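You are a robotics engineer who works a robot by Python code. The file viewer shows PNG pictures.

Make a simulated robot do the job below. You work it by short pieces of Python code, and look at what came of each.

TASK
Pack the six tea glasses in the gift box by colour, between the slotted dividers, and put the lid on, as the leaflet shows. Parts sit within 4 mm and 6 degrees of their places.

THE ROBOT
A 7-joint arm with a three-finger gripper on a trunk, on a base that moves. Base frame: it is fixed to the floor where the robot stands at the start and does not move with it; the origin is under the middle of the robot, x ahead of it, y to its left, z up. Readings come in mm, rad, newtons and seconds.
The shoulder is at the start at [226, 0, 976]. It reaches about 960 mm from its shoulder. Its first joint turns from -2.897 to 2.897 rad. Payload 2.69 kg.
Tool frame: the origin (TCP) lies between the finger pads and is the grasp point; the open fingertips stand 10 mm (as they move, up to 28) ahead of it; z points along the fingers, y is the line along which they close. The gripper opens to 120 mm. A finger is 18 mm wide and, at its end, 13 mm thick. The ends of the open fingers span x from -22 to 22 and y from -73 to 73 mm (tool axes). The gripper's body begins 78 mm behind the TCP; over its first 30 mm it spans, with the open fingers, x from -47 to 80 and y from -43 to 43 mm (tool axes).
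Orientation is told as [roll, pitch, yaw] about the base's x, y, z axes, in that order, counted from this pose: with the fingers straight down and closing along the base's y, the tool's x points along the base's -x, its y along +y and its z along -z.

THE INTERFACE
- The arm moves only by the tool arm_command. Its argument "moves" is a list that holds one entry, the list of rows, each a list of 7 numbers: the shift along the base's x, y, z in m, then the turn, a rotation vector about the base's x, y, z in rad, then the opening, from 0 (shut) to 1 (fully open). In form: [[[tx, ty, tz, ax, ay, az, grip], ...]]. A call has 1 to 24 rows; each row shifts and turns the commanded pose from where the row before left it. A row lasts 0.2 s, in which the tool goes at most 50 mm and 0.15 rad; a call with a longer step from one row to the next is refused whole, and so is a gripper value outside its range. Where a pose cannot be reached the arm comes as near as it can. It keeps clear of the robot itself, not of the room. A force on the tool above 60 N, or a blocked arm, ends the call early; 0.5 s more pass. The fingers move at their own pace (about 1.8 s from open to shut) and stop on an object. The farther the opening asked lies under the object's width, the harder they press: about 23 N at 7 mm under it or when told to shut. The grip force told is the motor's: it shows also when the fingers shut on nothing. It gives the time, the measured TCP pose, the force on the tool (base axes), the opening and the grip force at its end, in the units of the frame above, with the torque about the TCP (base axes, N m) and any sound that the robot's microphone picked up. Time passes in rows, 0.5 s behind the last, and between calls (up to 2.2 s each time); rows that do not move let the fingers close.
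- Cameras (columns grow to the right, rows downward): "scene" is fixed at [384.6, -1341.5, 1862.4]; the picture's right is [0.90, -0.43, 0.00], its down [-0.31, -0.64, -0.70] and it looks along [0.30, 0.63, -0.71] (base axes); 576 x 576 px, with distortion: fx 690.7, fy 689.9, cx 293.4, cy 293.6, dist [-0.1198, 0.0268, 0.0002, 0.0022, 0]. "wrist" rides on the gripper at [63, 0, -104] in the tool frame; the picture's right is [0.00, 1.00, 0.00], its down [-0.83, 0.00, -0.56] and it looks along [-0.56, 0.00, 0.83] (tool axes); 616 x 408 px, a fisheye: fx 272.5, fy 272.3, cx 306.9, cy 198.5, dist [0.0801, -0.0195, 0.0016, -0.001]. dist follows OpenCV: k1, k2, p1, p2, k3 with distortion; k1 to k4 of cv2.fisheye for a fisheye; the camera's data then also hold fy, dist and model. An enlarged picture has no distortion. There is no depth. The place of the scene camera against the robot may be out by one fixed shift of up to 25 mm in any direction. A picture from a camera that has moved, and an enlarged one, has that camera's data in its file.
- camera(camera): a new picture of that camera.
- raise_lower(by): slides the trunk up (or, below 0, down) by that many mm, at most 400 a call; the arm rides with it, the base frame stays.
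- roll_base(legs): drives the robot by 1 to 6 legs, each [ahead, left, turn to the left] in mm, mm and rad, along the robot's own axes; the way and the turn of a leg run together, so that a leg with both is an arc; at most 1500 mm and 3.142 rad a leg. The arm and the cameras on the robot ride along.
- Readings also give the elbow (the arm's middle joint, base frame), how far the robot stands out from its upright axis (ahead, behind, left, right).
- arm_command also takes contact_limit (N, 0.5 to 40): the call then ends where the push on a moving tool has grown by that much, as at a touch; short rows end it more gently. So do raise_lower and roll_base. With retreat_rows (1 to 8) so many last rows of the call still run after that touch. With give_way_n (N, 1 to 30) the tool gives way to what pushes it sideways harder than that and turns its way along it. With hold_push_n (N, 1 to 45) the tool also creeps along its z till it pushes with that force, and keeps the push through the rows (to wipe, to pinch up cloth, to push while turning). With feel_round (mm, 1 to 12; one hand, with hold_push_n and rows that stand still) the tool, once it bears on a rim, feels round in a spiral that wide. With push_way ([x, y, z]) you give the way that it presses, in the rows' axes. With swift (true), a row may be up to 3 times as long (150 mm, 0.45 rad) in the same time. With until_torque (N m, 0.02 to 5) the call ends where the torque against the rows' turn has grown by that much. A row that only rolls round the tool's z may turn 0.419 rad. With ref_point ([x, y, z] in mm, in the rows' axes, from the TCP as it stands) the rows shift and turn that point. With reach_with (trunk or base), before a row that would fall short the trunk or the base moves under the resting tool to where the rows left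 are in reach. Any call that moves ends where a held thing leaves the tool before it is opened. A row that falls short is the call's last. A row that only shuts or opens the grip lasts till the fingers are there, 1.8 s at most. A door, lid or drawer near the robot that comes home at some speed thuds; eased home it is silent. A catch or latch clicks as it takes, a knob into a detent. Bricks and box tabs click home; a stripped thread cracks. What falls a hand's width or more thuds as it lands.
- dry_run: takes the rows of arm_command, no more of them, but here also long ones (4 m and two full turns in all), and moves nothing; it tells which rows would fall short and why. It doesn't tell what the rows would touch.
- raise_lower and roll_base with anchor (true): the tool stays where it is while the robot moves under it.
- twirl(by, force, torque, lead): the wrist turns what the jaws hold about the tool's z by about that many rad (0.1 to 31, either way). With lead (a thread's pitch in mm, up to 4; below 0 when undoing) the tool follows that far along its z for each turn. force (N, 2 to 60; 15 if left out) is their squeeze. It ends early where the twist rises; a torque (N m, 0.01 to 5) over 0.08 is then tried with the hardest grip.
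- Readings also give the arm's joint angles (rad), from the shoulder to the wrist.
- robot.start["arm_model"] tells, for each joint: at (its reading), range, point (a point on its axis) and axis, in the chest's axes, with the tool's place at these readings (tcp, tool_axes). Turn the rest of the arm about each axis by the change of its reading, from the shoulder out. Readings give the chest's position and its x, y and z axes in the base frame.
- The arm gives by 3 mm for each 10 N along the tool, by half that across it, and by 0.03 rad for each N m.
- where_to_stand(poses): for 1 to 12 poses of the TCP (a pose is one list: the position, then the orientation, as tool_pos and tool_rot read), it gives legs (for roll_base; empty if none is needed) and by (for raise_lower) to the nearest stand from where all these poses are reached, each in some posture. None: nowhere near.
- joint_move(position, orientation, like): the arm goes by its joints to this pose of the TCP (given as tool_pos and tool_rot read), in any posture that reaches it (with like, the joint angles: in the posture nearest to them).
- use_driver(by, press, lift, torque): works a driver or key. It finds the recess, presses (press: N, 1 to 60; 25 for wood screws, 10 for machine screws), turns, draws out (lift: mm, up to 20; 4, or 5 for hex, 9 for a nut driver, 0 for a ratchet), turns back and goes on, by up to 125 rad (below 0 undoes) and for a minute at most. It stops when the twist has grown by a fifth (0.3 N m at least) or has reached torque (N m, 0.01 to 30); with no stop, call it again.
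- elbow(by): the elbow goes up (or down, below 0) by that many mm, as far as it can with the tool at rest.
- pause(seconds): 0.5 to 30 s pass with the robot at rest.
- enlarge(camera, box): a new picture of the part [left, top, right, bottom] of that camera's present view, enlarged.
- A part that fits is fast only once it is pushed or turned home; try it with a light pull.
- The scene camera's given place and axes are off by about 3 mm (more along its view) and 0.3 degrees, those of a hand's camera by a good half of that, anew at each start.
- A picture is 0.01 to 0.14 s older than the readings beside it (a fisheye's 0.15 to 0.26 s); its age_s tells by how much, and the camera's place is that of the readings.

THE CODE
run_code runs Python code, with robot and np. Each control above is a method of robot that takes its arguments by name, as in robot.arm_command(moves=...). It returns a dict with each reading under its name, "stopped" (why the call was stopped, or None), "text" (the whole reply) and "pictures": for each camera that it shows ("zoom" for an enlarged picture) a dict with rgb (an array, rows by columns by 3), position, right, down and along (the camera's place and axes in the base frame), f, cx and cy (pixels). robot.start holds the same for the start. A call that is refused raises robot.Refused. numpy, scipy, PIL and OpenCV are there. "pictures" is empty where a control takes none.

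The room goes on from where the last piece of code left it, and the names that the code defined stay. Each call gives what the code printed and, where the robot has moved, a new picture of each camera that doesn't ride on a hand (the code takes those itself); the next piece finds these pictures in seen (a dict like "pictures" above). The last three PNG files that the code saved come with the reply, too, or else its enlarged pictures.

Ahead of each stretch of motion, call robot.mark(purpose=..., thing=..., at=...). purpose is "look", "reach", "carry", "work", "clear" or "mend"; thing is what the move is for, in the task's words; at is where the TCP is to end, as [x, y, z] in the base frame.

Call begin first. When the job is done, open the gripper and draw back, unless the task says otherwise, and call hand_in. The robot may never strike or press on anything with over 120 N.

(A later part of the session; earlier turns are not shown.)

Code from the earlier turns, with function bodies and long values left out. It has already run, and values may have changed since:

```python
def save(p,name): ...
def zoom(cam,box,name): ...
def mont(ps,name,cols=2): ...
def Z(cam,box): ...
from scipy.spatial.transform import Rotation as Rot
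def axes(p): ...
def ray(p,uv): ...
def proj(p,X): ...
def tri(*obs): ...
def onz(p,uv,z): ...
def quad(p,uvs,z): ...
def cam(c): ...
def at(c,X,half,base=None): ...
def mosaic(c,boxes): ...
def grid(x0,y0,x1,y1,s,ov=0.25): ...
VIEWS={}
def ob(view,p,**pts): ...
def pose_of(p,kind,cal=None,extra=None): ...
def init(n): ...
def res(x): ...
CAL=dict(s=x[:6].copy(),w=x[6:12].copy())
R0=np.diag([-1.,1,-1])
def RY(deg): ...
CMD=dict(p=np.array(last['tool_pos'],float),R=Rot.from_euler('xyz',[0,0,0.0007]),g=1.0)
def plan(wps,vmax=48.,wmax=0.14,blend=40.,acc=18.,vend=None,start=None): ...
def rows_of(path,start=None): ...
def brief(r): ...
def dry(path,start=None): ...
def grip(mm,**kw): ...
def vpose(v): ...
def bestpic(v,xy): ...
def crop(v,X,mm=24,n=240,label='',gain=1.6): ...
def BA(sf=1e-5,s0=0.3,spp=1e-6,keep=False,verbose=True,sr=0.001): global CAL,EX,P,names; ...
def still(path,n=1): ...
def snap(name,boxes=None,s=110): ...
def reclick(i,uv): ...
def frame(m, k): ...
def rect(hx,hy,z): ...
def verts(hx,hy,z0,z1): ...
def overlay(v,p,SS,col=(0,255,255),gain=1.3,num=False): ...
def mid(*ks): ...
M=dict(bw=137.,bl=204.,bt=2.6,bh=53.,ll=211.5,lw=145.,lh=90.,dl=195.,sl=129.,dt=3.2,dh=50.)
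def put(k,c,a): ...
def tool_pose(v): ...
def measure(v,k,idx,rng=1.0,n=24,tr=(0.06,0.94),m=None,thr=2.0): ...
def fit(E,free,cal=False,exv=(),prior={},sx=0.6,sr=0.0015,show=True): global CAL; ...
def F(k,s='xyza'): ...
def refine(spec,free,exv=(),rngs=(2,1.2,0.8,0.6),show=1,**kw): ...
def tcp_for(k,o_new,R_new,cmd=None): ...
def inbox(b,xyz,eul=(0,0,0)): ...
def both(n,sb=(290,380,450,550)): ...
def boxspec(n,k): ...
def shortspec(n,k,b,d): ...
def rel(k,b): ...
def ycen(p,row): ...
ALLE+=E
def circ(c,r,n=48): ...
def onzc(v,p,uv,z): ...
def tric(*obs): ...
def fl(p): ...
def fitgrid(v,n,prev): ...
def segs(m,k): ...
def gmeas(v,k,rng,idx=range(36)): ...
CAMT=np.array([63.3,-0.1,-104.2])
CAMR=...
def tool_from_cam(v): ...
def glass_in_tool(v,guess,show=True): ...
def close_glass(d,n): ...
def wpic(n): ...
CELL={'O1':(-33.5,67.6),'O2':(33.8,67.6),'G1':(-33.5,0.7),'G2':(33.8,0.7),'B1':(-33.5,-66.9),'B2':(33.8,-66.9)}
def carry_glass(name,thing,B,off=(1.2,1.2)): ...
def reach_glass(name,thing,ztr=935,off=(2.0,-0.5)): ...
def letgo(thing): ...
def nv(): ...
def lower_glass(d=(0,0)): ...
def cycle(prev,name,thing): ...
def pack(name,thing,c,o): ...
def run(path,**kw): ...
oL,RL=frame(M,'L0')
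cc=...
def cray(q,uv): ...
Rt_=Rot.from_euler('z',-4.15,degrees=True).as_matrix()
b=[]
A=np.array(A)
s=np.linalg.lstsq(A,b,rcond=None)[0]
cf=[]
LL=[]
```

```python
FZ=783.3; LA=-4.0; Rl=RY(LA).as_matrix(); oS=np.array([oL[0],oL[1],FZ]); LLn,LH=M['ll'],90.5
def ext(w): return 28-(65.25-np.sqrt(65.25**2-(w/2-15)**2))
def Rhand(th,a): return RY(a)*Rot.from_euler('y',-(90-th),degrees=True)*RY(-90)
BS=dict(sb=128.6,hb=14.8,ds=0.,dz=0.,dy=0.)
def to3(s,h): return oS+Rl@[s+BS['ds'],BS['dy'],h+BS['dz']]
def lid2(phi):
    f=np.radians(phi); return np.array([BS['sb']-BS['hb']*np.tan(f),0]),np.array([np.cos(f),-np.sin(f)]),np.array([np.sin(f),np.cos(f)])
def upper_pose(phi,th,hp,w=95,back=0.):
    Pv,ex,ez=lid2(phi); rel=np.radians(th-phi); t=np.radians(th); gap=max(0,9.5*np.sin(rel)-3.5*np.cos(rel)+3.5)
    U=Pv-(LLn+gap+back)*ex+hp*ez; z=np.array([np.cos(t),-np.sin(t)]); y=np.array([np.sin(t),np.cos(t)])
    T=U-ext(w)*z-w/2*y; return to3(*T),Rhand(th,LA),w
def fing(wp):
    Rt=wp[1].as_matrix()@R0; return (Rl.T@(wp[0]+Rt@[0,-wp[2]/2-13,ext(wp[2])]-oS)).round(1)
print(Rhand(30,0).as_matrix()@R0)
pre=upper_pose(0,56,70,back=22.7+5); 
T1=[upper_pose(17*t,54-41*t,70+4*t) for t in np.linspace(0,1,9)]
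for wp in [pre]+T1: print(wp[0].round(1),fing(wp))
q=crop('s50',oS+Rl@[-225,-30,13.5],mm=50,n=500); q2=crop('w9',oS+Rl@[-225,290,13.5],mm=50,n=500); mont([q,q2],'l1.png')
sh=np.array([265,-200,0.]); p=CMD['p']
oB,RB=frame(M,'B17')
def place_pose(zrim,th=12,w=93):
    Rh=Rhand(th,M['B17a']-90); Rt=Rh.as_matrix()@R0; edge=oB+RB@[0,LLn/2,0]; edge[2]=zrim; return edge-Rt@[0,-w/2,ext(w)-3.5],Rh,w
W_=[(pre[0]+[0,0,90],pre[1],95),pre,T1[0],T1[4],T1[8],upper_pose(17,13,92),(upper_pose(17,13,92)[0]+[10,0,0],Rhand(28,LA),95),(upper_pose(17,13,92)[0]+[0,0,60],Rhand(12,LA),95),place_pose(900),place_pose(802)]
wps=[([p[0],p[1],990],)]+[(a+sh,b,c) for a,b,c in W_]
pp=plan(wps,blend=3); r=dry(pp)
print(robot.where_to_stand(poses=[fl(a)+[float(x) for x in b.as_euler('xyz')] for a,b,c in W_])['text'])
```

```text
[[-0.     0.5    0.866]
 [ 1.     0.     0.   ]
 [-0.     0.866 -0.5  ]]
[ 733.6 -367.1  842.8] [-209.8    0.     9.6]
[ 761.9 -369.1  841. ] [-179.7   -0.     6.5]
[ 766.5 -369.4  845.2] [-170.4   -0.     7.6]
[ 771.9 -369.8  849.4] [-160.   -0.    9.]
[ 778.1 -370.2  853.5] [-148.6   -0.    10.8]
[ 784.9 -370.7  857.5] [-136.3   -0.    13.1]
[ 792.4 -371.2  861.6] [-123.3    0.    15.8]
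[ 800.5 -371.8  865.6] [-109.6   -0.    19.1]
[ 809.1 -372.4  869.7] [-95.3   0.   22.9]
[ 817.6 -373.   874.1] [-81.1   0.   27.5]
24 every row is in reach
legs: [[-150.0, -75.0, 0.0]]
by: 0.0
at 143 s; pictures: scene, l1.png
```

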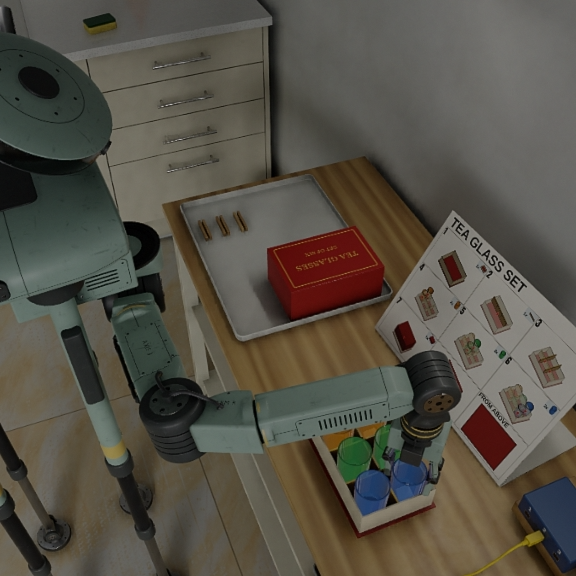

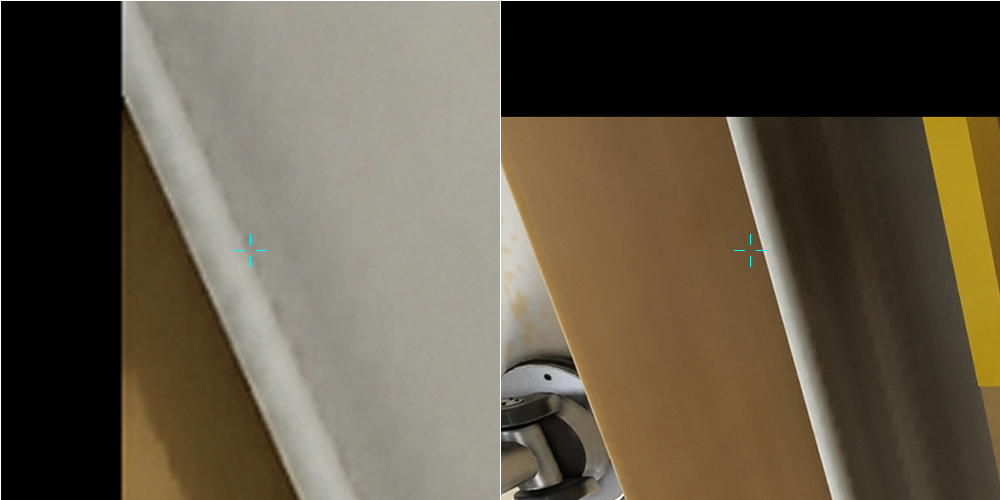

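```python
p=CMD['p'].copy()
robot.mark(purpose='clear',thing='second blue tea glass',at=fl([p[0],p[1],960]))
path=[(p,CMD['R'],72/120.)]+plan([([p[0],p[1],960],)],start=dict(p=p,R=CMD['R'],g=72/120.),vmax=35,acc=15,vend=20)
run(path)
robot.mark(purpose='reach',thing='lid',at=fl(pre[0]))
r=robot.roll_base(legs=[[-265,200,0]]); last=r; brief(r); assert not r['stopped']
print(r['chest position'],r['chest axes'])
n=nv(); wpic(n); o,Rt=tool_from_cam(f'w{n}')
CMD.update(p=(np.array(r['tool_pos'])+o)/2,R=Rot.from_euler('xyz',r['tool_rot'])); print(CMD['p'])
path=plan([(pre[0]+[-15,0,95],pre[1],95),(pre[0]+[-2,0,40],)],blend=40,acc=18,vend=8)
r=dry(path); assert 'every row' in r['text']
run(still(path,3))
def lidpics(n,sb=(225,190,400,350),zb=(215,180,405,370)):
    snap(f'w{n}',grid(100,0,516,330,110)); w=Z('wrist',[110,0,506,396]); VIEWS[f'w{n}']['z'].append(w)
    snap(f's{n}',grid(*sb,96)); s=Z('scene',list(zb)); return s,w
s,w=lidpics(60)
mont([overlay('s60',s,[segs(M,'L0')],num=True),overlay('w60',w,[segs(M,'L0')],num=True)],'l1.png')
snap('s61',grid(290,380,450,550,96)); save(Z('scene',[295,385,450,540]),'l2.png')
```

```text
t 144.4 pos [796.7, -889.2, 961.0] rot [   0.      0.52 -138.37] F [0.2, 0.7, 0.2] T [0.02, 0.01, 0.02] w 71.5 ff 0.1 
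   q [1.689, 1.861, -1.349, 1.288, -1.337, 1.854, -1.063] elbow [484.2, -745.3, 1087.3] stopped: None
   ! joints allow a turn about the tool's z of: [1.745, -1.92]
t 146.8 pos [530.5, -691.7, 961.2] rot [   0.      0.4  -138.48] F [-0.3, -0.1, 1.5] T [0.0, -0.03, -0.02] w 71.5 ff 0.1 
   q [1.689, 1.861, -1.349, 1.288, -1.337, 1.854, -1.063] elbow [215.1, -547.4, 1088.6] stopped: None
[123.7, -202.7, 979.0] [[1.0, -0.0021, 0.0001], [0.0021, 1.0, -0.0002], [-0.0001, 0.0002, 1.0]]
[ 530.488 -691.613  960.633]
12 every row is in reach
t 149.9 pos [730.9, -366.5, 884.2] rot [ 33.98   0.11 -93.74] F [-0.4, 0.4, -0.5] T [-0.03, 0.04, -0.01] w 93.7 ff 0.0 
   q [1.457, 1.707, -1.365, 2.101, -1.756, 1.239, -0.789] elbow [297.9, -551.6, 1033.6] stopped: None
   ! mean force: [0.25, 0.09, -0.32]
   ! joints allow a turn about the tool's z of: [4.014, -2.094]
at 150 s; pictures: scene, l1.png, l2.png
```

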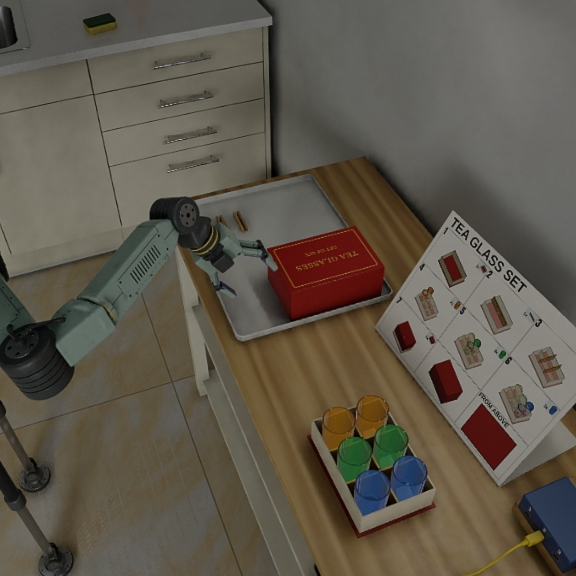

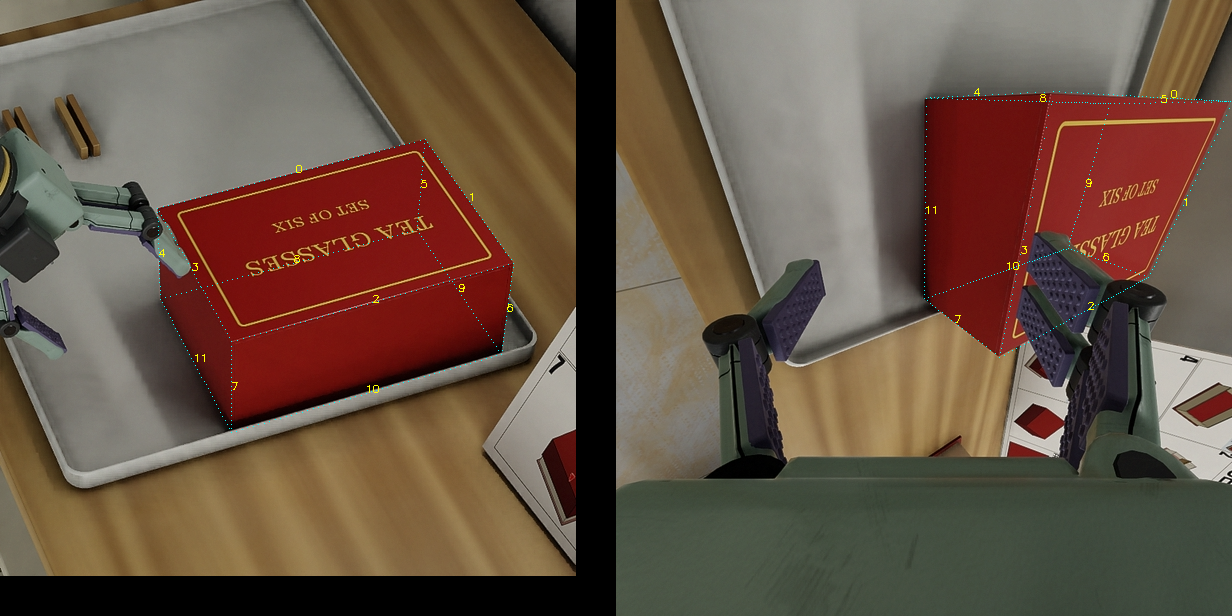

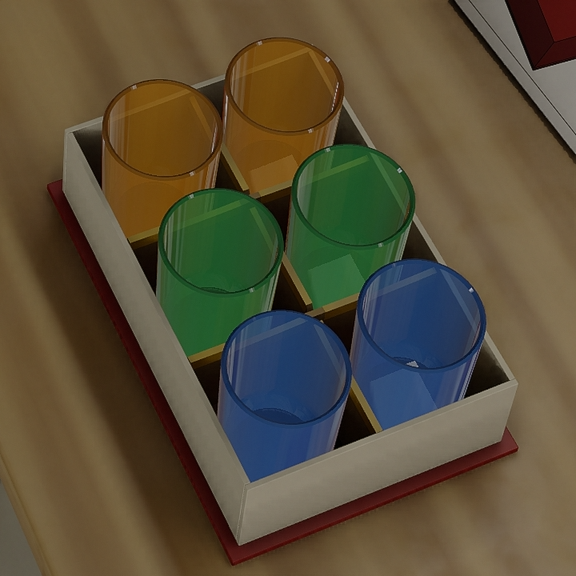

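```python
put('B61',frame(M,'B17')[0],M['B17a'])
Eb=refine([('s61','B61',[(0,.02,.15),(1,.86,.98),2,6,7,8,10,14,15])],F('B61','xya'),rngs=(1.2,.8,.6))
oB,RB=frame(M,'B61')
for k,c in CELL.items(): put('Gb'+k,inbox('B61',[*c,28.5])[0],0)
for rng in (1.8,1.2,.8,.6):
    E=sum([gmeas('s61','Gb'+k,rng) for k in CELL],[]); fit(E,sum([F('Gb'+k,'xy') for k in CELL],[]),show=0)
for k,c in CELL.items(): print(k,(RB.T@(frame(M,'Gb'+k)[0]-oB))[:2]-[np.sign(c[0])*33.6,round(c[1]/67.2)*67.2])
E=refine([('w60','L0',[0,1,(3,.55,.95),4,7,11]),('s60','L0',[0,1,6,11]),('w1','L0',[0,1,2])],['ll','lw','lh']+F('L0'),['w60','w1'],rngs=(1.2,.8,.6),show=2); ALLE+=E
o,Rt=tool_from_cam('w60'); wd_=93.7
cf=[crop('w60',o+Rt@[9,-wd_/2,ext(wd_)],mm=30,n=400,gain=2),crop('s60',o+Rt@[-9,-wd_/2,ext(wd_)],mm=30,n=400,gain=2),crop('s60',o+Rt@[-22,wd_/2,ext(wd_)],mm=30,n=400,gain=2)]
mont(cf,'l1.png',3)
mont([overlay('s61',Z('scene',[295,385,450,540]),[segs(M,'Gb'+k) for k in CELL])],'l2.png',1)
print(o,CMD['p'])
```

```text
cost 8.3 107
B61x=766.51±0.05  B61y=-822.65±0.05  B61a=-3.33±0.04
O1 [ 0.342 -0.465]
O2 [-1.304  0.189]
G1 [-0.706  0.398]
G2 [ 0.432 -0.636]
B1 [-0.412 -0.502]
B2 [-0.718  0.271]
cost 10.0 156
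ll=211.71±0.19  lw=145.10±0.23  lh=91.15±0.25  L0x=903.93±0.23  L0y=-378.80±0.37  L0z=873.60±0.41  L0a=-3.80±0.05
w60L0.0:0.01(12) w60L0.1:0.04(12) w60L0.3:0.02(12) w60L0.4:-0.01(12) w60L0.7:0.01(12) w60L0.11:0.00(12) s60L0.0:-0.01(12) s60L0.1:-0.07(12) s60L0.6:0.02(12) s60L0.11:-0.02(12) w1L0.0:-0.03(12) w1L0.1:-0.00(12) w1L0.2:-0.03(12)
w60 [ 0.226 -0.278 -0.847 -0.101 -2.052 -1.469]
w1 [-0.206  0.361  0.033  0.394  0.161  0.793]
[ 730.106 -366.499  882.017] [ 731.611 -367.099  882.764]
at 150 s; pictures: l1.png, l2.png
```

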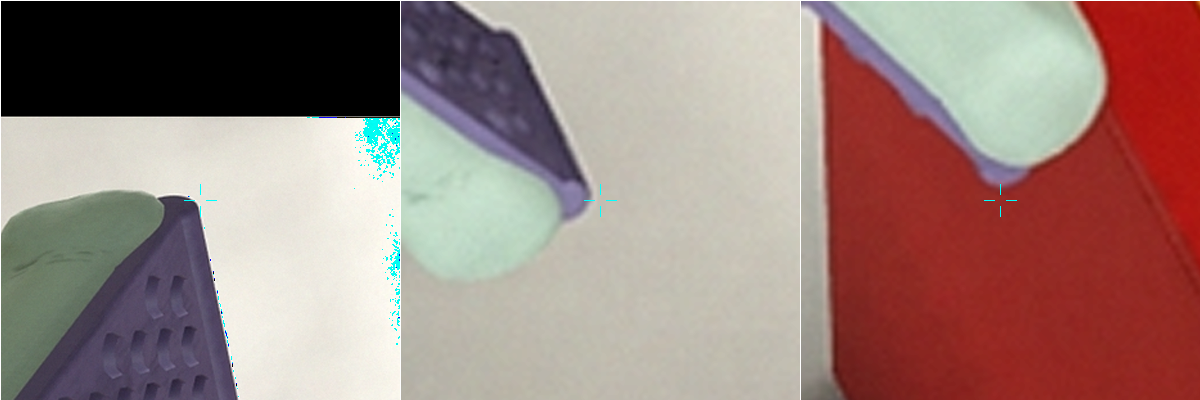

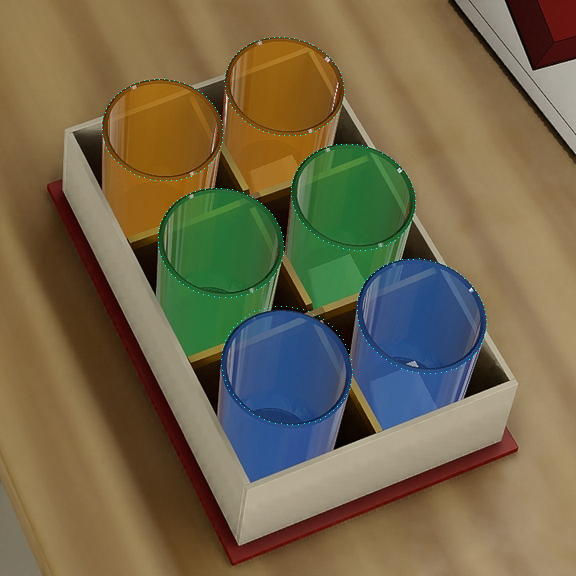

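```python
LH=91.0; LLn=M['ll']; WO=97.
def up(phi,th,hp,back=0.):
    a,b,c=upper_pose(phi,th,hp,w=WO,back=back); return a,b,97.5
def T1(t): return up(17*t,54-41*t,70+4*t)
path=plan([up(0,56,70,back=27.)],vmax=20,acc=10,vend=5); path=[(a,b,97.5/120) for a,b,c in path]
r=run(path)
robot.mark(purpose='work',thing='lid',at=fl(T1(1)[0]))
path=plan([T1(0),T1(.1),T1(.2)],vmax=4,wmax=0.025,acc=3,vend=2,blend=1); print(len(path))
r=run(still(path,3),contact_limit=5)
s,w=lidpics(62)
def putlid(k,phi):
    Pv,ex,ez=lid2(phi); c=Pv-LLn/2*ex+LH*ez; put(k,oS+Rl@[c[0],0,c[1]-0.6],-4.1); M[k+'p']=phi; M[k+'r']=0.
putlid('L62',3.4)
mont([overlay('s62',s,[segs(M,'L62')]),overlay('w62',w,[segs(M,'L62')])],'l1.png')
```

```text
t 151.0 pos [733.1, -365.9, 843.2] rot [ 33.98   0.11 -93.74] F [0.1, -0.8, 0.6] T [0.0, -0.01, -0.05] w 97.5 ff 0.0 
   q [1.456, 1.658, -1.45, 2.119, -1.85, 1.194, -0.764] elbow [297.9, -553.4, 1010.5] stopped: None
   ! joints allow a turn about the tool's z of: [4.189, -2.269]
14
t 154.6 pos [768.6, -370.3, 848.6] rot [ 44.06  -0.11 -93.85] F [-0.9, 0.8, -0.4] T [-0.01, -0.02, -0.03] w 97.5 ff 0.0 
   q [1.445, 1.604, -1.48, 2.117, -2.059, 1.086, -0.702] elbow [306.1, -555.3, 992.0] stopped: None
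   ! mean force: [-0.67, 0.09, 0.34]
   ! joints allow a turn about the tool's z of: [4.538, -1.745]
at 155 s; pictures: scene, l1.png
```

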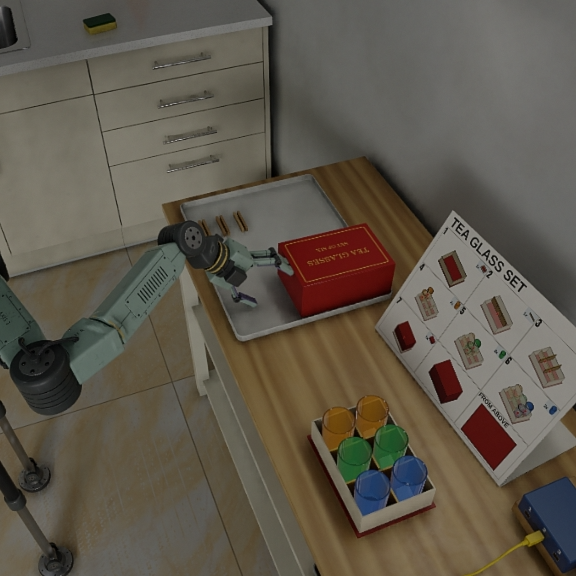

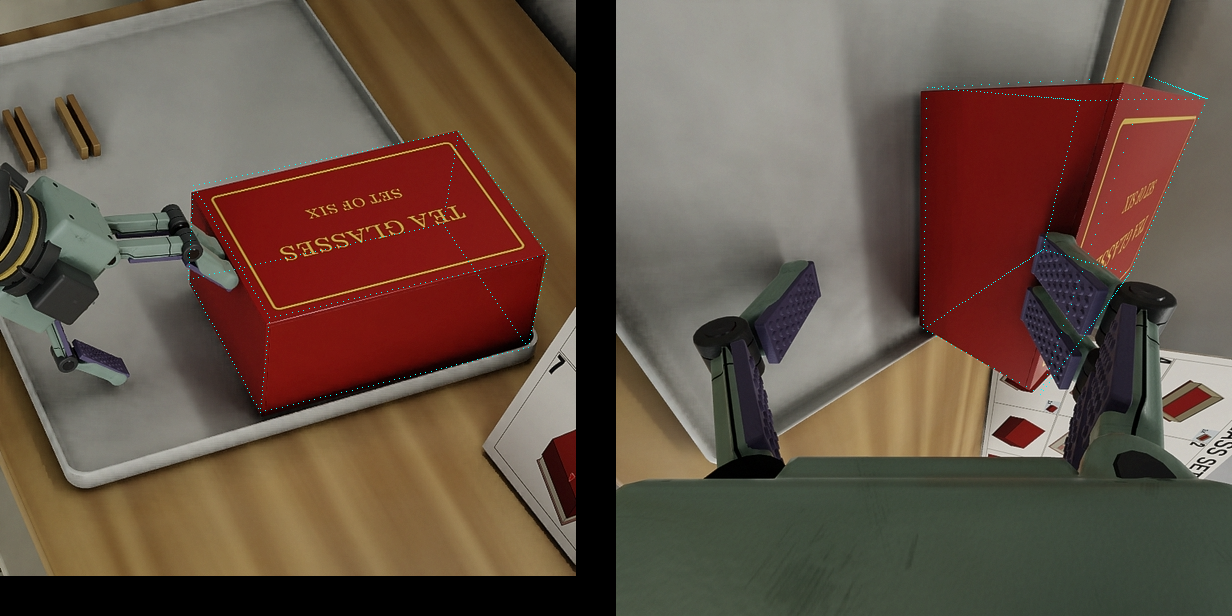

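```python
def tool_fit(v):
    o,R=vpose(v); c=CAL['w']; Rb=Rot.from_rotvec(c[3:]).as_matrix().T@R; ob=o-Rb.T@c[:3]; Rt=Rb.T@CAMR; return ob-Rt@CAMT,Rt
def lidrep(k,v,w=None):
    w=w or last['grip_width']; o,Rt=tool_fit(v); c,R=frame(M,k); E0=c+R@[-LLn/2,0,-M['lh']]
    Q=R.T@Rt
    print('upper tip (in,lat,h)',(R.T@(o+Rt@[0,w/2,ext(w)]-E0)).round(2),'lower tip',(R.T@(o+Rt@[0,-w/2,ext(w)]-E0)).round(2),'rel pitch',round(np.degrees(-np.arctan2(Q[2,2],Q[0,2])),2),'rel yaw/roll',np.degrees([Q[1,2],Q[1,1]]).round(2))
    print('rim edge in tool',(Rt.T@(E0-o)).round(2),'ext',round(ext(w),2),'| pivot',(Rl.T@(c+R@[LLn/2,0,-M['lh']]-oS)).round(2),'| tool-cmd',(Rl.T@(o-CMD['p'])).round(2))
    return E0,R,o,Rt
putlid('L62',2.5); M['L62x']+=0
spec=[('w62','L62',[0,4,(7,.35,.95),11,(3,.7,.95)]),('s62','L62',[0,1,6,(11,.1,.7)])]
E=refine(spec,F('L62','xyzarp'),['w62'],rngs=(2.5,2,1.2,.8,.6),show=2)
_=lidrep('L62','w62')
mont([overlay('s62',s,[segs(M,'L62')]),overlay('w62',w,[segs(M,'L62')])],'l1.png')
```

```text
cost 19.2 88
L62x=930.48±0.27  L62y=-381.90±0.37  L62z=877.52±0.39  L62a=-3.76±0.08  L62r=1.01±0.12  L62p=2.65±0.16
w62L62.0:0.02(12) w62L62.4:0.07(8) w62L62.7:0.04(12) w62L62.11:-0.26(5) w62L62.3:0.06(11) s62L62.0:0.04(9) s62L62.1:-0.10(12) s62L62.6:0.12(7) s62L62.11:-0.06(12)
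w62 [-0.255  0.145 -0.585 -0.607 -1.636  0.603]
upper tip (in,lat,h) [-7.82  0.43 76.16] lower tip [-74.62  -1.2    5.16] rel pitch 43.24 rel yaw/roll [-0.83  0.96]
rim edge in tool [ 1.24 -1.36 76.46] ext 18.59 | pivot [128.43   1.    -1.72] | tool-cmd [-0.71 -1.17  0.66]
at 155 s; pictures: l1.png
```

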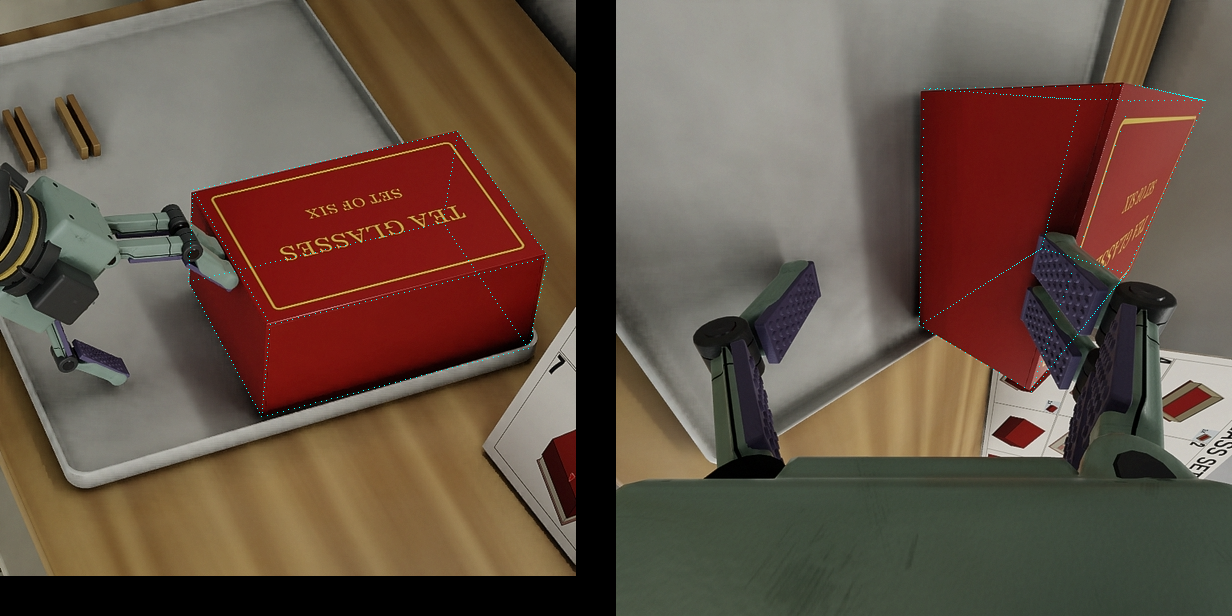

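```python
putlid('L62',2.4)
spec=[('w62','L62',[0,4,(7,.35,.95),11,(3,.7,.95)]),('s62','L62',[0,1,6,(11,.1,.7),(4,.02,.15)])]
E=refine(spec,F('L62','xyzap'),['w62'],rngs=(2.5,2,1.2,.8),show=0)
E=refine(spec,F('L62','xyzarp'),['w62'],rngs=(.8,.6),show=2)
_=lidrep('L62','w62')
mont([overlay('s62',Z('scene',[330,215,400,305]),[segs(M,'L62')]),overlay('w62',w,[segs(M,'L62')],gain=2)],'l1.png')
```

```text
cost 6.3 118
L62x=929.55±0.21  L62y=-380.55±0.33  L62z=877.23±0.33  L62a=-4.02±0.07  L62r=0.00±0.10  L62p=1.56±0.09
w62L62.0:0.02(12) w62L62.4:0.01(12) w62L62.7:0.02(12) w62L62.11:-0.01(12) w62L62.3:0.00(12) s62L62.0:0.03(12) s62L62.1:-0.01(12) s62L62.6:0.10(10) s62L62.11:0.09(12) s62L62.4:0.07(12)
w62 [-0.571 -0.49  -1.394 -1.199 -0.653  0.406]
upper tip (in,lat,h) [-7.57 -0.09 78.5 ] lower tip [-75.77  -0.73   8.83] rel pitch 44.39 rel yaw/roll [0.08 0.37]
rim edge in tool [ 0.34 -2.06 78.92] ext 18.59 | pivot [129.23   0.23  -0.07] | tool-cmd [-1.23 -0.14  0.55]
at 155 s; pictures: l1.png
```

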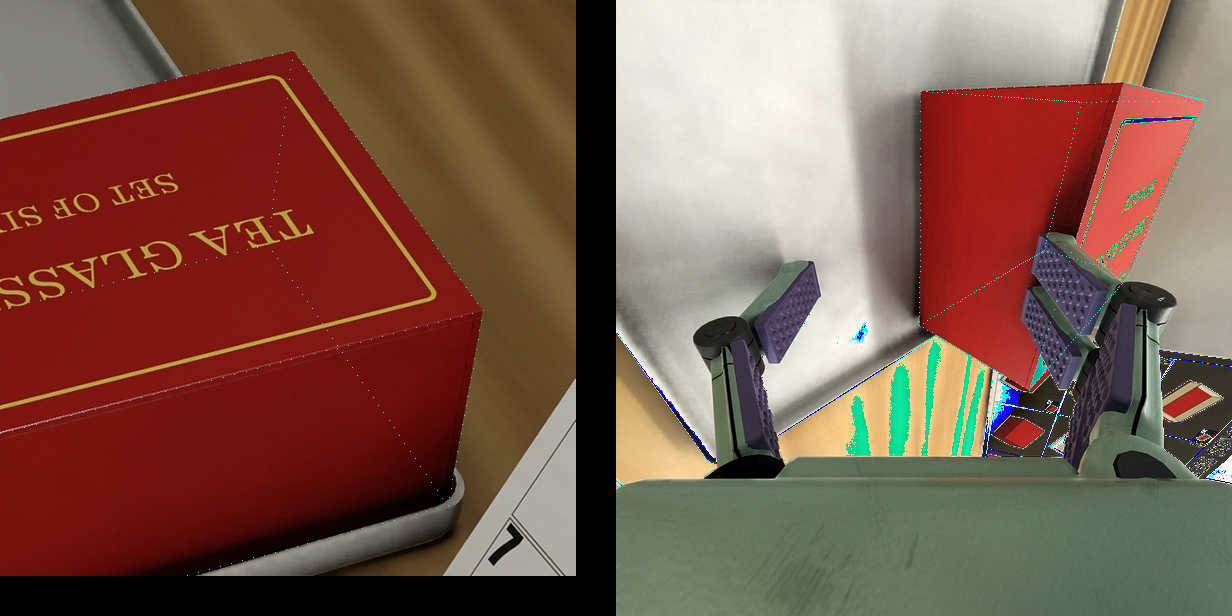

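```python
BS.update(sb=129.6,ds=2.0,dz=-0.55)
def T2(t):
    phi=1.56+(17-1.56)*t; rel=44.3+(-3.8-44.3)*t; rr=np.radians(max(rel,0))
    hc=87.7-3.5*(np.radians(44.3)-rr); return up(phi,phi+rel,hc-9.5*np.cos(rr)-3.5*np.sin(rr))
print(T2(0)[0]-CMD['p'],[fing(T2(t))[2] for t in (0,.2,.4,.7,1)])
ts=np.cumsum([.3,.6]+[1]*15+[.7,.4]); ts/=ts[-1]
path=[(T2(t)[0],T2(t)[1],97.5/120) for t in ts]
r=run(still(path,3),contact_limit=8)
s,w=lidpics(63)
putlid('L63',17)
mont([overlay('s63',s,[segs(M,'L63')],num=True),overlay('w63',w,[segs(M,'L63')],num=True)],'l1.png')
```

```text
[ 0.777 -0.054  0.234] [np.float64(7.2), np.float64(9.0), np.float64(11.7), np.float64(17.7), np.float64(26.2)]
t 159.2 pos [819.9, -372.8, 876.2] rot [ 76.78  -0.17 -93.91] F [-1.8, -0.5, 0.3] T [0.05, -0.1, 0.03] w 98.2 ff 0.6 
   q [1.485, 1.243, -1.532, 2.155, -2.859, 0.826, -0.536] elbow [289.3, -539.4, 863.7] stopped: None
   ! mean force: [-1.33, -0.68, 0.71]
   ! joints allow a turn about the tool's z of: [4.712, -2.443]
at 159 s; pictures: scene, l1.png
```

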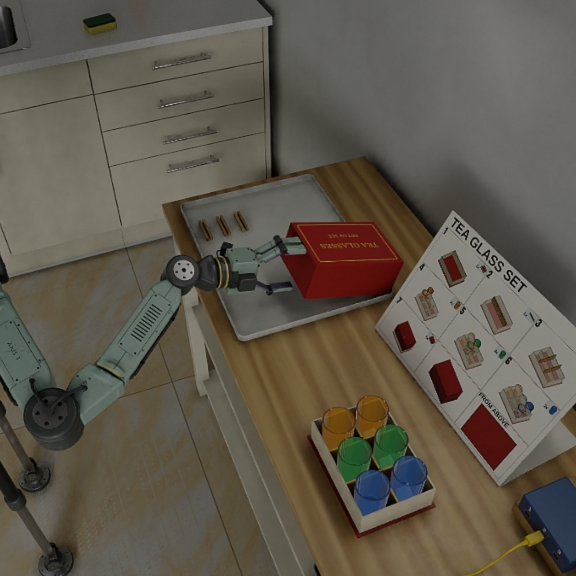

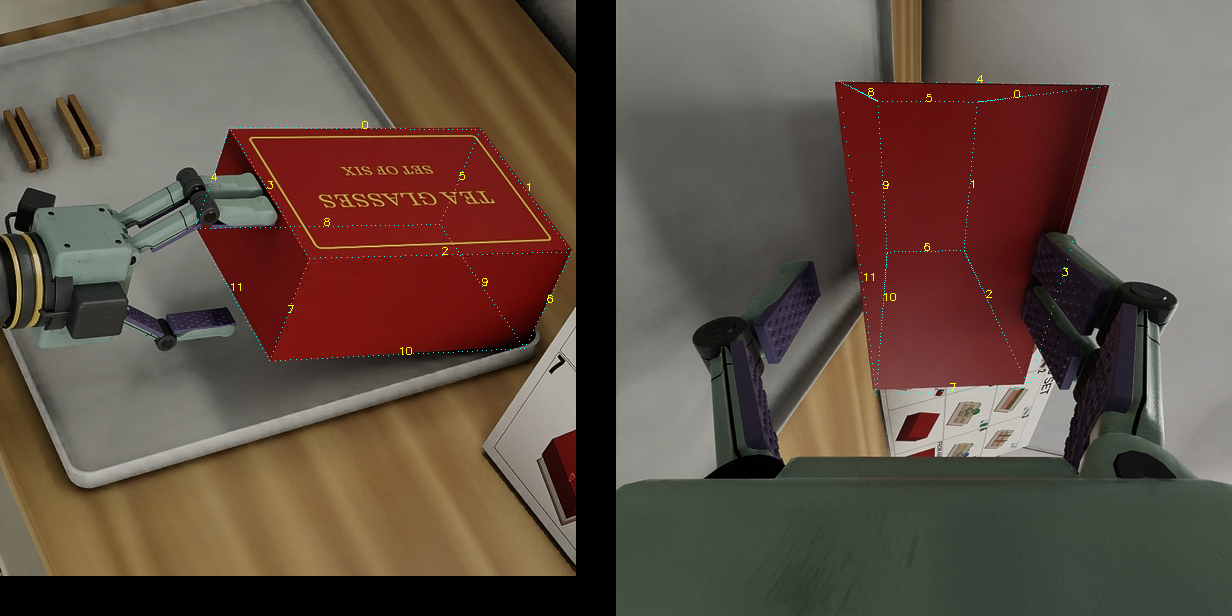

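```python
def lidspec(n,k): return [(f'w{n}',k,[4,(7,.2,.9),11,(3,.72,.97)]),(f's{n}',k,[0,1,6,(10,.4,.97),(11,.05,.3),(11,.7,.95),(4,.02,.35)])]
def fitlid(n,k,show=1,spec=None,first=(2,1.2,.8),wr=(4,3,2,1.2)):
    sp=spec or lidspec(n,k); v=f'w{n}'
    refine(sp[1:],F(k,'xyap'),rngs=first,show=0)
    for rng in wr:
        E=[e[:4]+(e[4]*rng*2,e[5]) for e in measure(*sp[0],rng=rng,n=12)]; fit(E,[],exv=[v],show=0,sx=2,sr=0.003)
    refine(sp,F(k,'xyzarp'),[v],rngs=(1,.8,.6),show=show,sx=1.)
    return lidrep(k,v)
_=fitlid(63,'L63',show=2)
o,Rt=tool_fit('w63'); wd_=97.5
cf=[crop('w63',o+Rt@[9,-wd_/2,ext(wd_)],mm=30,n=400,gain=2.),crop('s63',o+Rt@[-9,-wd_/2,ext(wd_)],mm=30,n=400,gain=2.),crop('s63',o+Rt@[-22,wd_/2,ext(wd_)],mm=30,n=400,gain=2.)]
mont(cf,'l2.png',3)
mont([overlay('s63',s,[segs(M,'L63')]),overlay('w63',w,[segs(M,'L63')])],'l1.png')
```

```text
cost 5.3 124
L63x=955.29±0.22  L63y=-380.91±0.44  L63z=899.59±0.44  L63a=-3.99±0.08  L63r=-0.11±0.08  L63p=16.23±0.09
w63L63.4:0.00(12) w63L63.7:-0.00(12) w63L63.11:0.02(12) w63L63.3:-0.01(12) s63L63.0:0.14(12) s63L63.1:0.01(10) s63L63.6:-0.03(6) s63L63.10:0.08(12) s63L63.11:0.03(24) s63L63.4:0.07(12)
w63 [-0.165 -0.594 -1.411 -1.162 -0.974  0.89 ]
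upper tip (in,lat,h) [-1.21  0.28 78.61] lower tip [  3.96  -0.01 -19.45] rel pitch -3.02 rel yaw/roll [0.15 0.17]
rim edge in tool [ -0.04 -29.47  15.45] ext 18.38 | pivot [127.76   1.53  -0.82] | tool-cmd [-1.18  1.64 -0.04]
at 159 s; pictures: l2.png, l1.png
```

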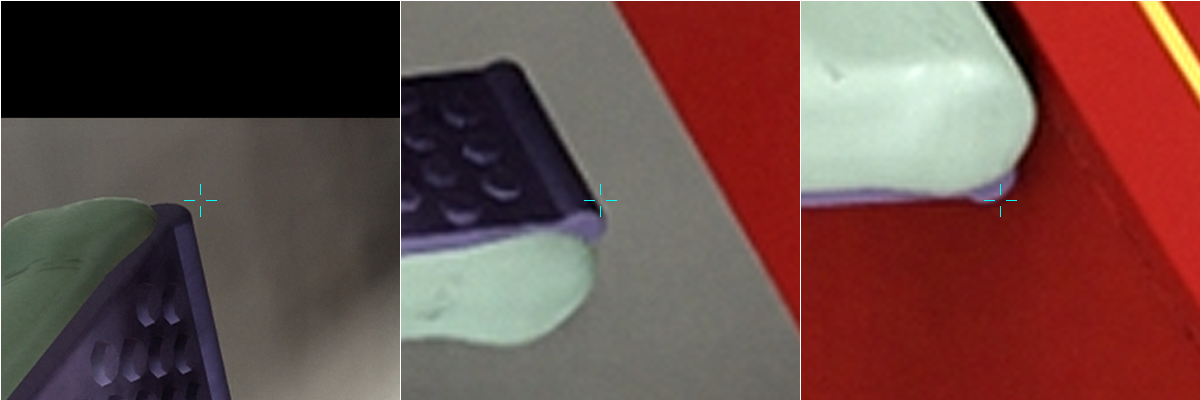

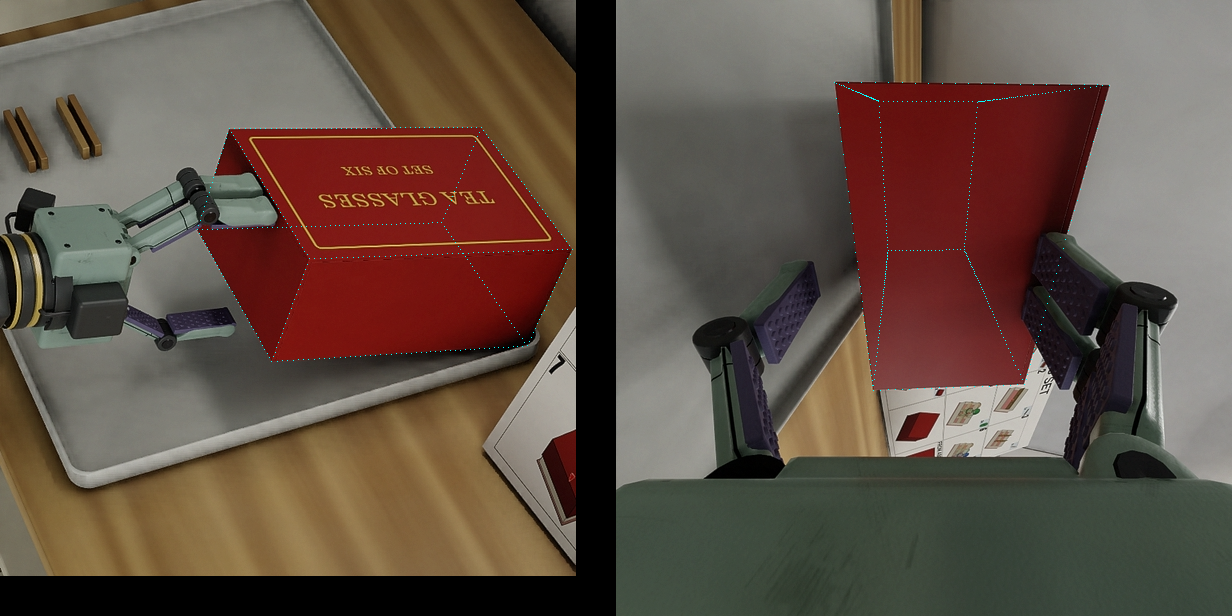

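```python
c,R=frame(M,'L63'); p=CMD['p'].copy()
path=[(p+R@[0.3*d/15.5,0,d],CMD['R'],97.5/120) for d in (1.5,4,6.5,9,11,12.5,13.5,14.5,15.5)]
r=dry(path); assert 'every row' in r['text']
r=run(still(path,3),contact_limit=8)
s,w=lidpics(64)
BS.update(hb=6.5)
putlid('L64',15.5)
mont([overlay('s64',s,[segs(M,'L64')]),overlay('w64',w,[segs(M,'L64')])],'l1.png')
mont([crop(v,oS+Rl@[-222,-85,13.5],mm=40,n=400) for v in ('s0','s60','s64')]+[crop(v,oS+Rl@[130,220,13.5],mm=40,n=400) for v in ('s50','s60','s64')],'l2.png',3)
```

```text
9 every row is in reach
t 161.8 pos [825.6, -373.1, 890.1] rot [ 76.66  -0.17 -93.91] F [-0.9, -0.4, 0.4] T [0.04, -0.04, 0.0] w 98.2 ff 0.1 
   q [1.466, 1.274, -1.501, 2.147, -2.817, 0.84, -0.539] elbow [296.6, -541.3, 870.6] stopped: None
   ! mean force: [-0.07, 0.12, -0.27]
   ! joints allow a turn about the tool's z of: [4.712, -2.618]
at 162 s; pictures: scene, l1.png, l2.png
```

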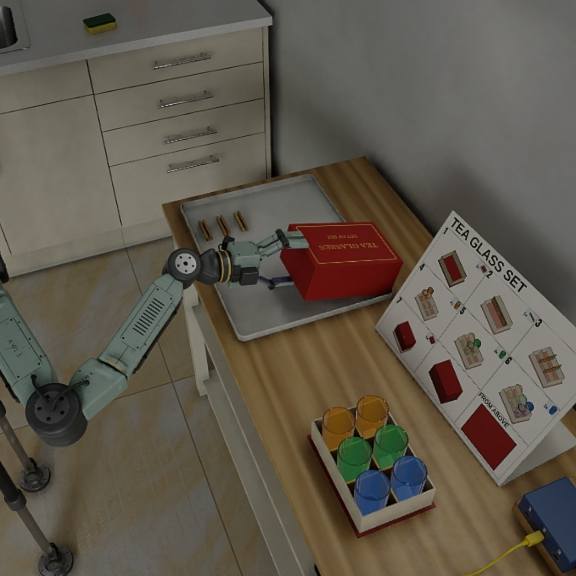

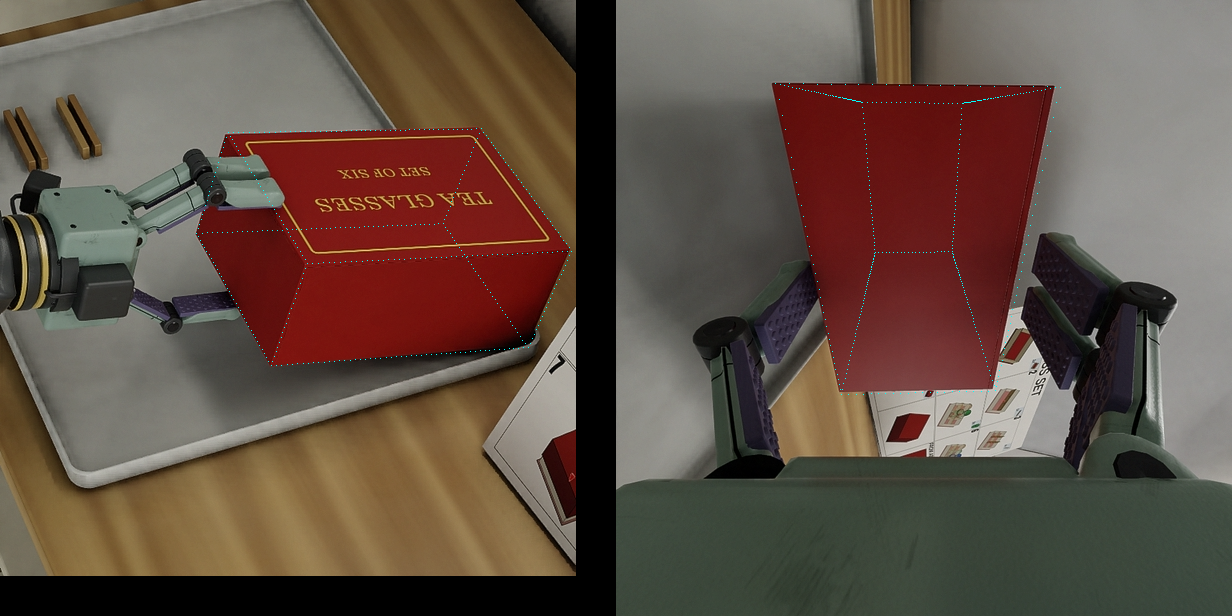

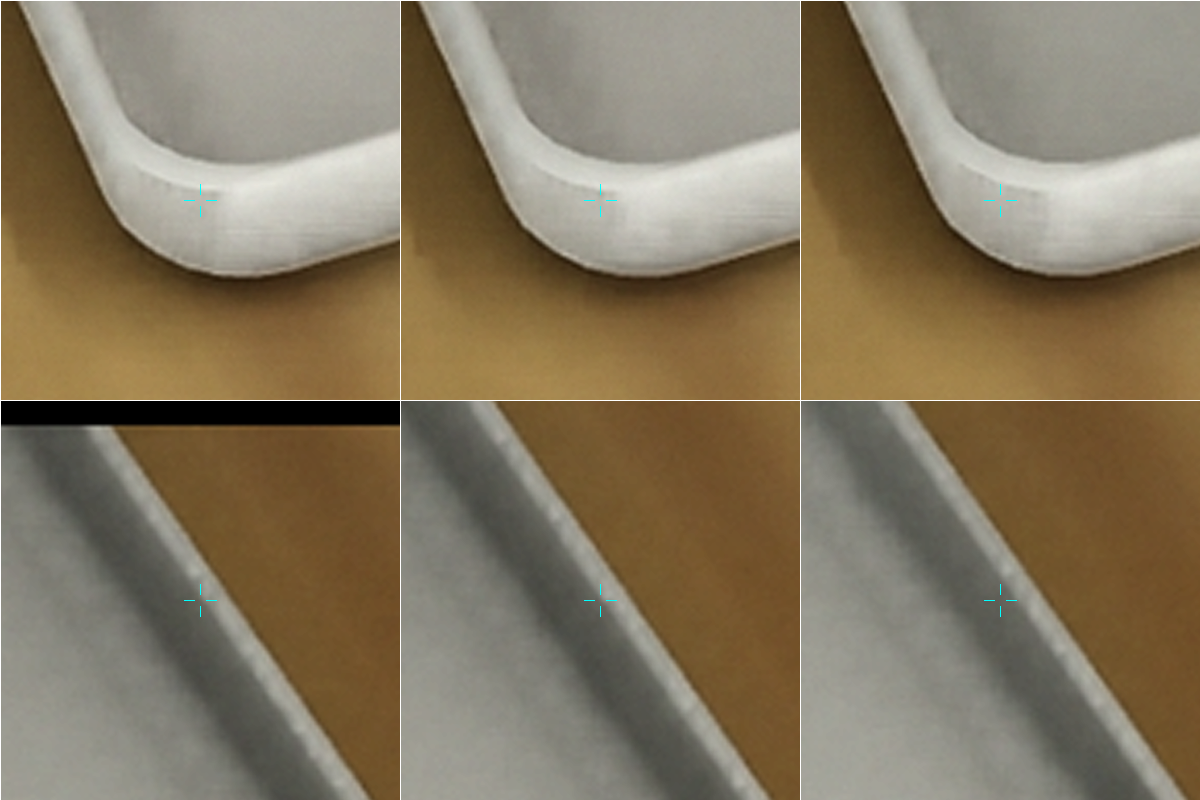

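```python
def lidspec(n,k): return [(f'w{n}',k,[4,(7,.2,.9),(11,.02,.25),(11,.6,.97),(3,.72,.97)]),(f's{n}',k,[0,1,6,(10,.4,.97),(11,.05,.3),(11,.7,.95),(4,.02,.25),(4,.75,.97)])]
_=fitlid(64,'L64',show=2)
def tipcrops(n,wd_):
    o,Rt=tool_fit(f'w{n}')
    return [crop(f'w{n}',o+Rt@[9,-wd_/2,ext(wd_)],mm=30,n=400,gain=2.5,label=str(n)),crop(f's{n}',o+Rt@[-9,-wd_/2,ext(wd_)],mm=30,n=400,gain=2.)]
mont(tipcrops(63,98.2)+tipcrops(64,98.2),'l2.png',2)
```

```text
cost 4.5 148
L64x=953.05±0.20  L64y=-380.72±0.40  L64z=898.01±0.40  L64a=-3.94±0.07  L64r=-0.13±0.08  L64p=15.02±0.08
w64L64.4:-0.01(12) w64L64.7:0.01(12) w64L64.11:0.01(24) w64L64.3:-0.02(12) s64L64.0:0.11(12) s64L64.1:0.00(11) s64L64.6:-0.05(6) s64L64.10:0.04(12) s64L64.11:0.03(24) s64L64.4:0.07(23)
w64 [-0.235 -0.129 -1.53  -0.671 -0.434  0.477]
upper tip (in,lat,h) [ 1.46  0.75 98.39] lower tip [4.22 0.44 0.23] rel pitch -1.61 rel yaw/roll [0.12 0.18]
rim edge in tool [ -0.43 -49.21  14.16] ext 18.38 | pivot [127.96   1.6   -0.76] | tool-cmd [-0.85  2.01 -0.14]
at 162 s; pictures: l2.png
```

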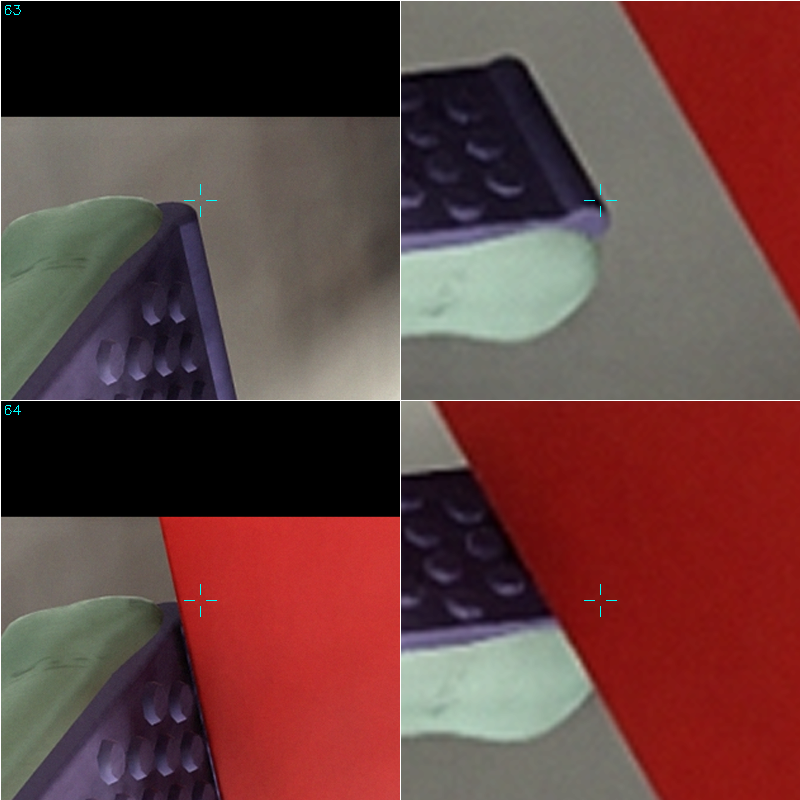

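```python
def rock(dth,back,n,rim_t):
    Rt=CMD['R'].as_matrix()@R0; E0=CMD['p']+Rt@rim_t; out=[]
    ts=np.cumsum([.5]+[1]*(n-2)+[.5]); ts/=ts[-1]
    for t in ts:
        Rn=Rot.from_rotvec(Rt[:,0]*np.radians(dth*t))*CMD['R']; Q=Rn.as_matrix()@R0
        out.append((E0-Q@(np.array(rim_t)+[0,0,back*t]),Rn,CMD['g']))
    return out
path=rock(18.3,1.3,9,[0,-49.2,14.2]); print(path[-1][1].as_euler('xyz',degrees=True))
r=run(still(path,3),contact_limit=8)
s,w=lidpics(65)
def cp(k,q):
    for a in 'xyzarp': M[k+a]=M.get(q+a,0.)
cp('L65','L64')
def lidspec(n,k): return [(f'w{n}',k,[4,(7,.2,.9),(11,.02,.25),(11,.6,.97),(3,.72,.97)]),(f's{n}',k,[0,1,6,(10,.4,.97),(11,.05,.3),(11,.7,.95),(4,.02,.2),(4,.75,.97)])]
_=fitlid(65,'L65',show=2)
mont([overlay('s65',s,[segs(M,'L65')]),overlay('w65',w,[segs(M,'L65')])],'l1.png')
mont(tipcrops(63,98.2)+tipcrops(65,98.2),'l2.png',2)
```

```text
[ 58.5  -0.  -94. ]
t 164.4 pos [840.0, -374.9, 889.6] rot [ 58.5   -0.17 -93.97] F [0.0, 0.9, -0.2] T [-0.01, -0.02, 0.02] w 98.2 ff 0.1 
   q [1.36, 1.548, -1.463, 2.007, -2.307, 0.948, -0.641] elbow [333.7, -546.2, 974.2] stopped: None
   ! mean force: [0.47, -0.09, -0.54]
   ! joints allow a turn about the tool's z of: [4.538, -1.571]
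cost 6.8 147
L65x=952.74±0.20  L65y=-381.23±0.40  L65z=898.27±0.40  L65a=-3.83±0.07  L65r=-0.06±0.08  L65p=15.03±0.07
w65L65.4:-0.00(12) w65L65.7:-0.01(12) w65L65.11:0.01(24) w65L65.3:-0.01(12) s65L65.0:0.14(12) s65L65.1:0.01(11) s65L65.6:-0.01(6) s65L65.10:0.08(12) s65L65.11:0.04(24) s65L65.4:0.02(22)
w65 [ 0.022 -1.349 -1.254 -0.757 -0.919  1.274]
upper tip (in,lat,h) [30.64  0.36 93.48] lower tip [ 2.55  0.19 -0.62] rel pitch 16.62 rel yaw/roll [-0.11  0.1 ]
rim edge in tool [ -0.19 -49.24  15.76] ext 18.38 | pivot [127.67   1.33  -0.52] | tool-cmd [-1.43  1.1   0.27]
at 164 s; pictures: scene, l1.png, l2.png
```

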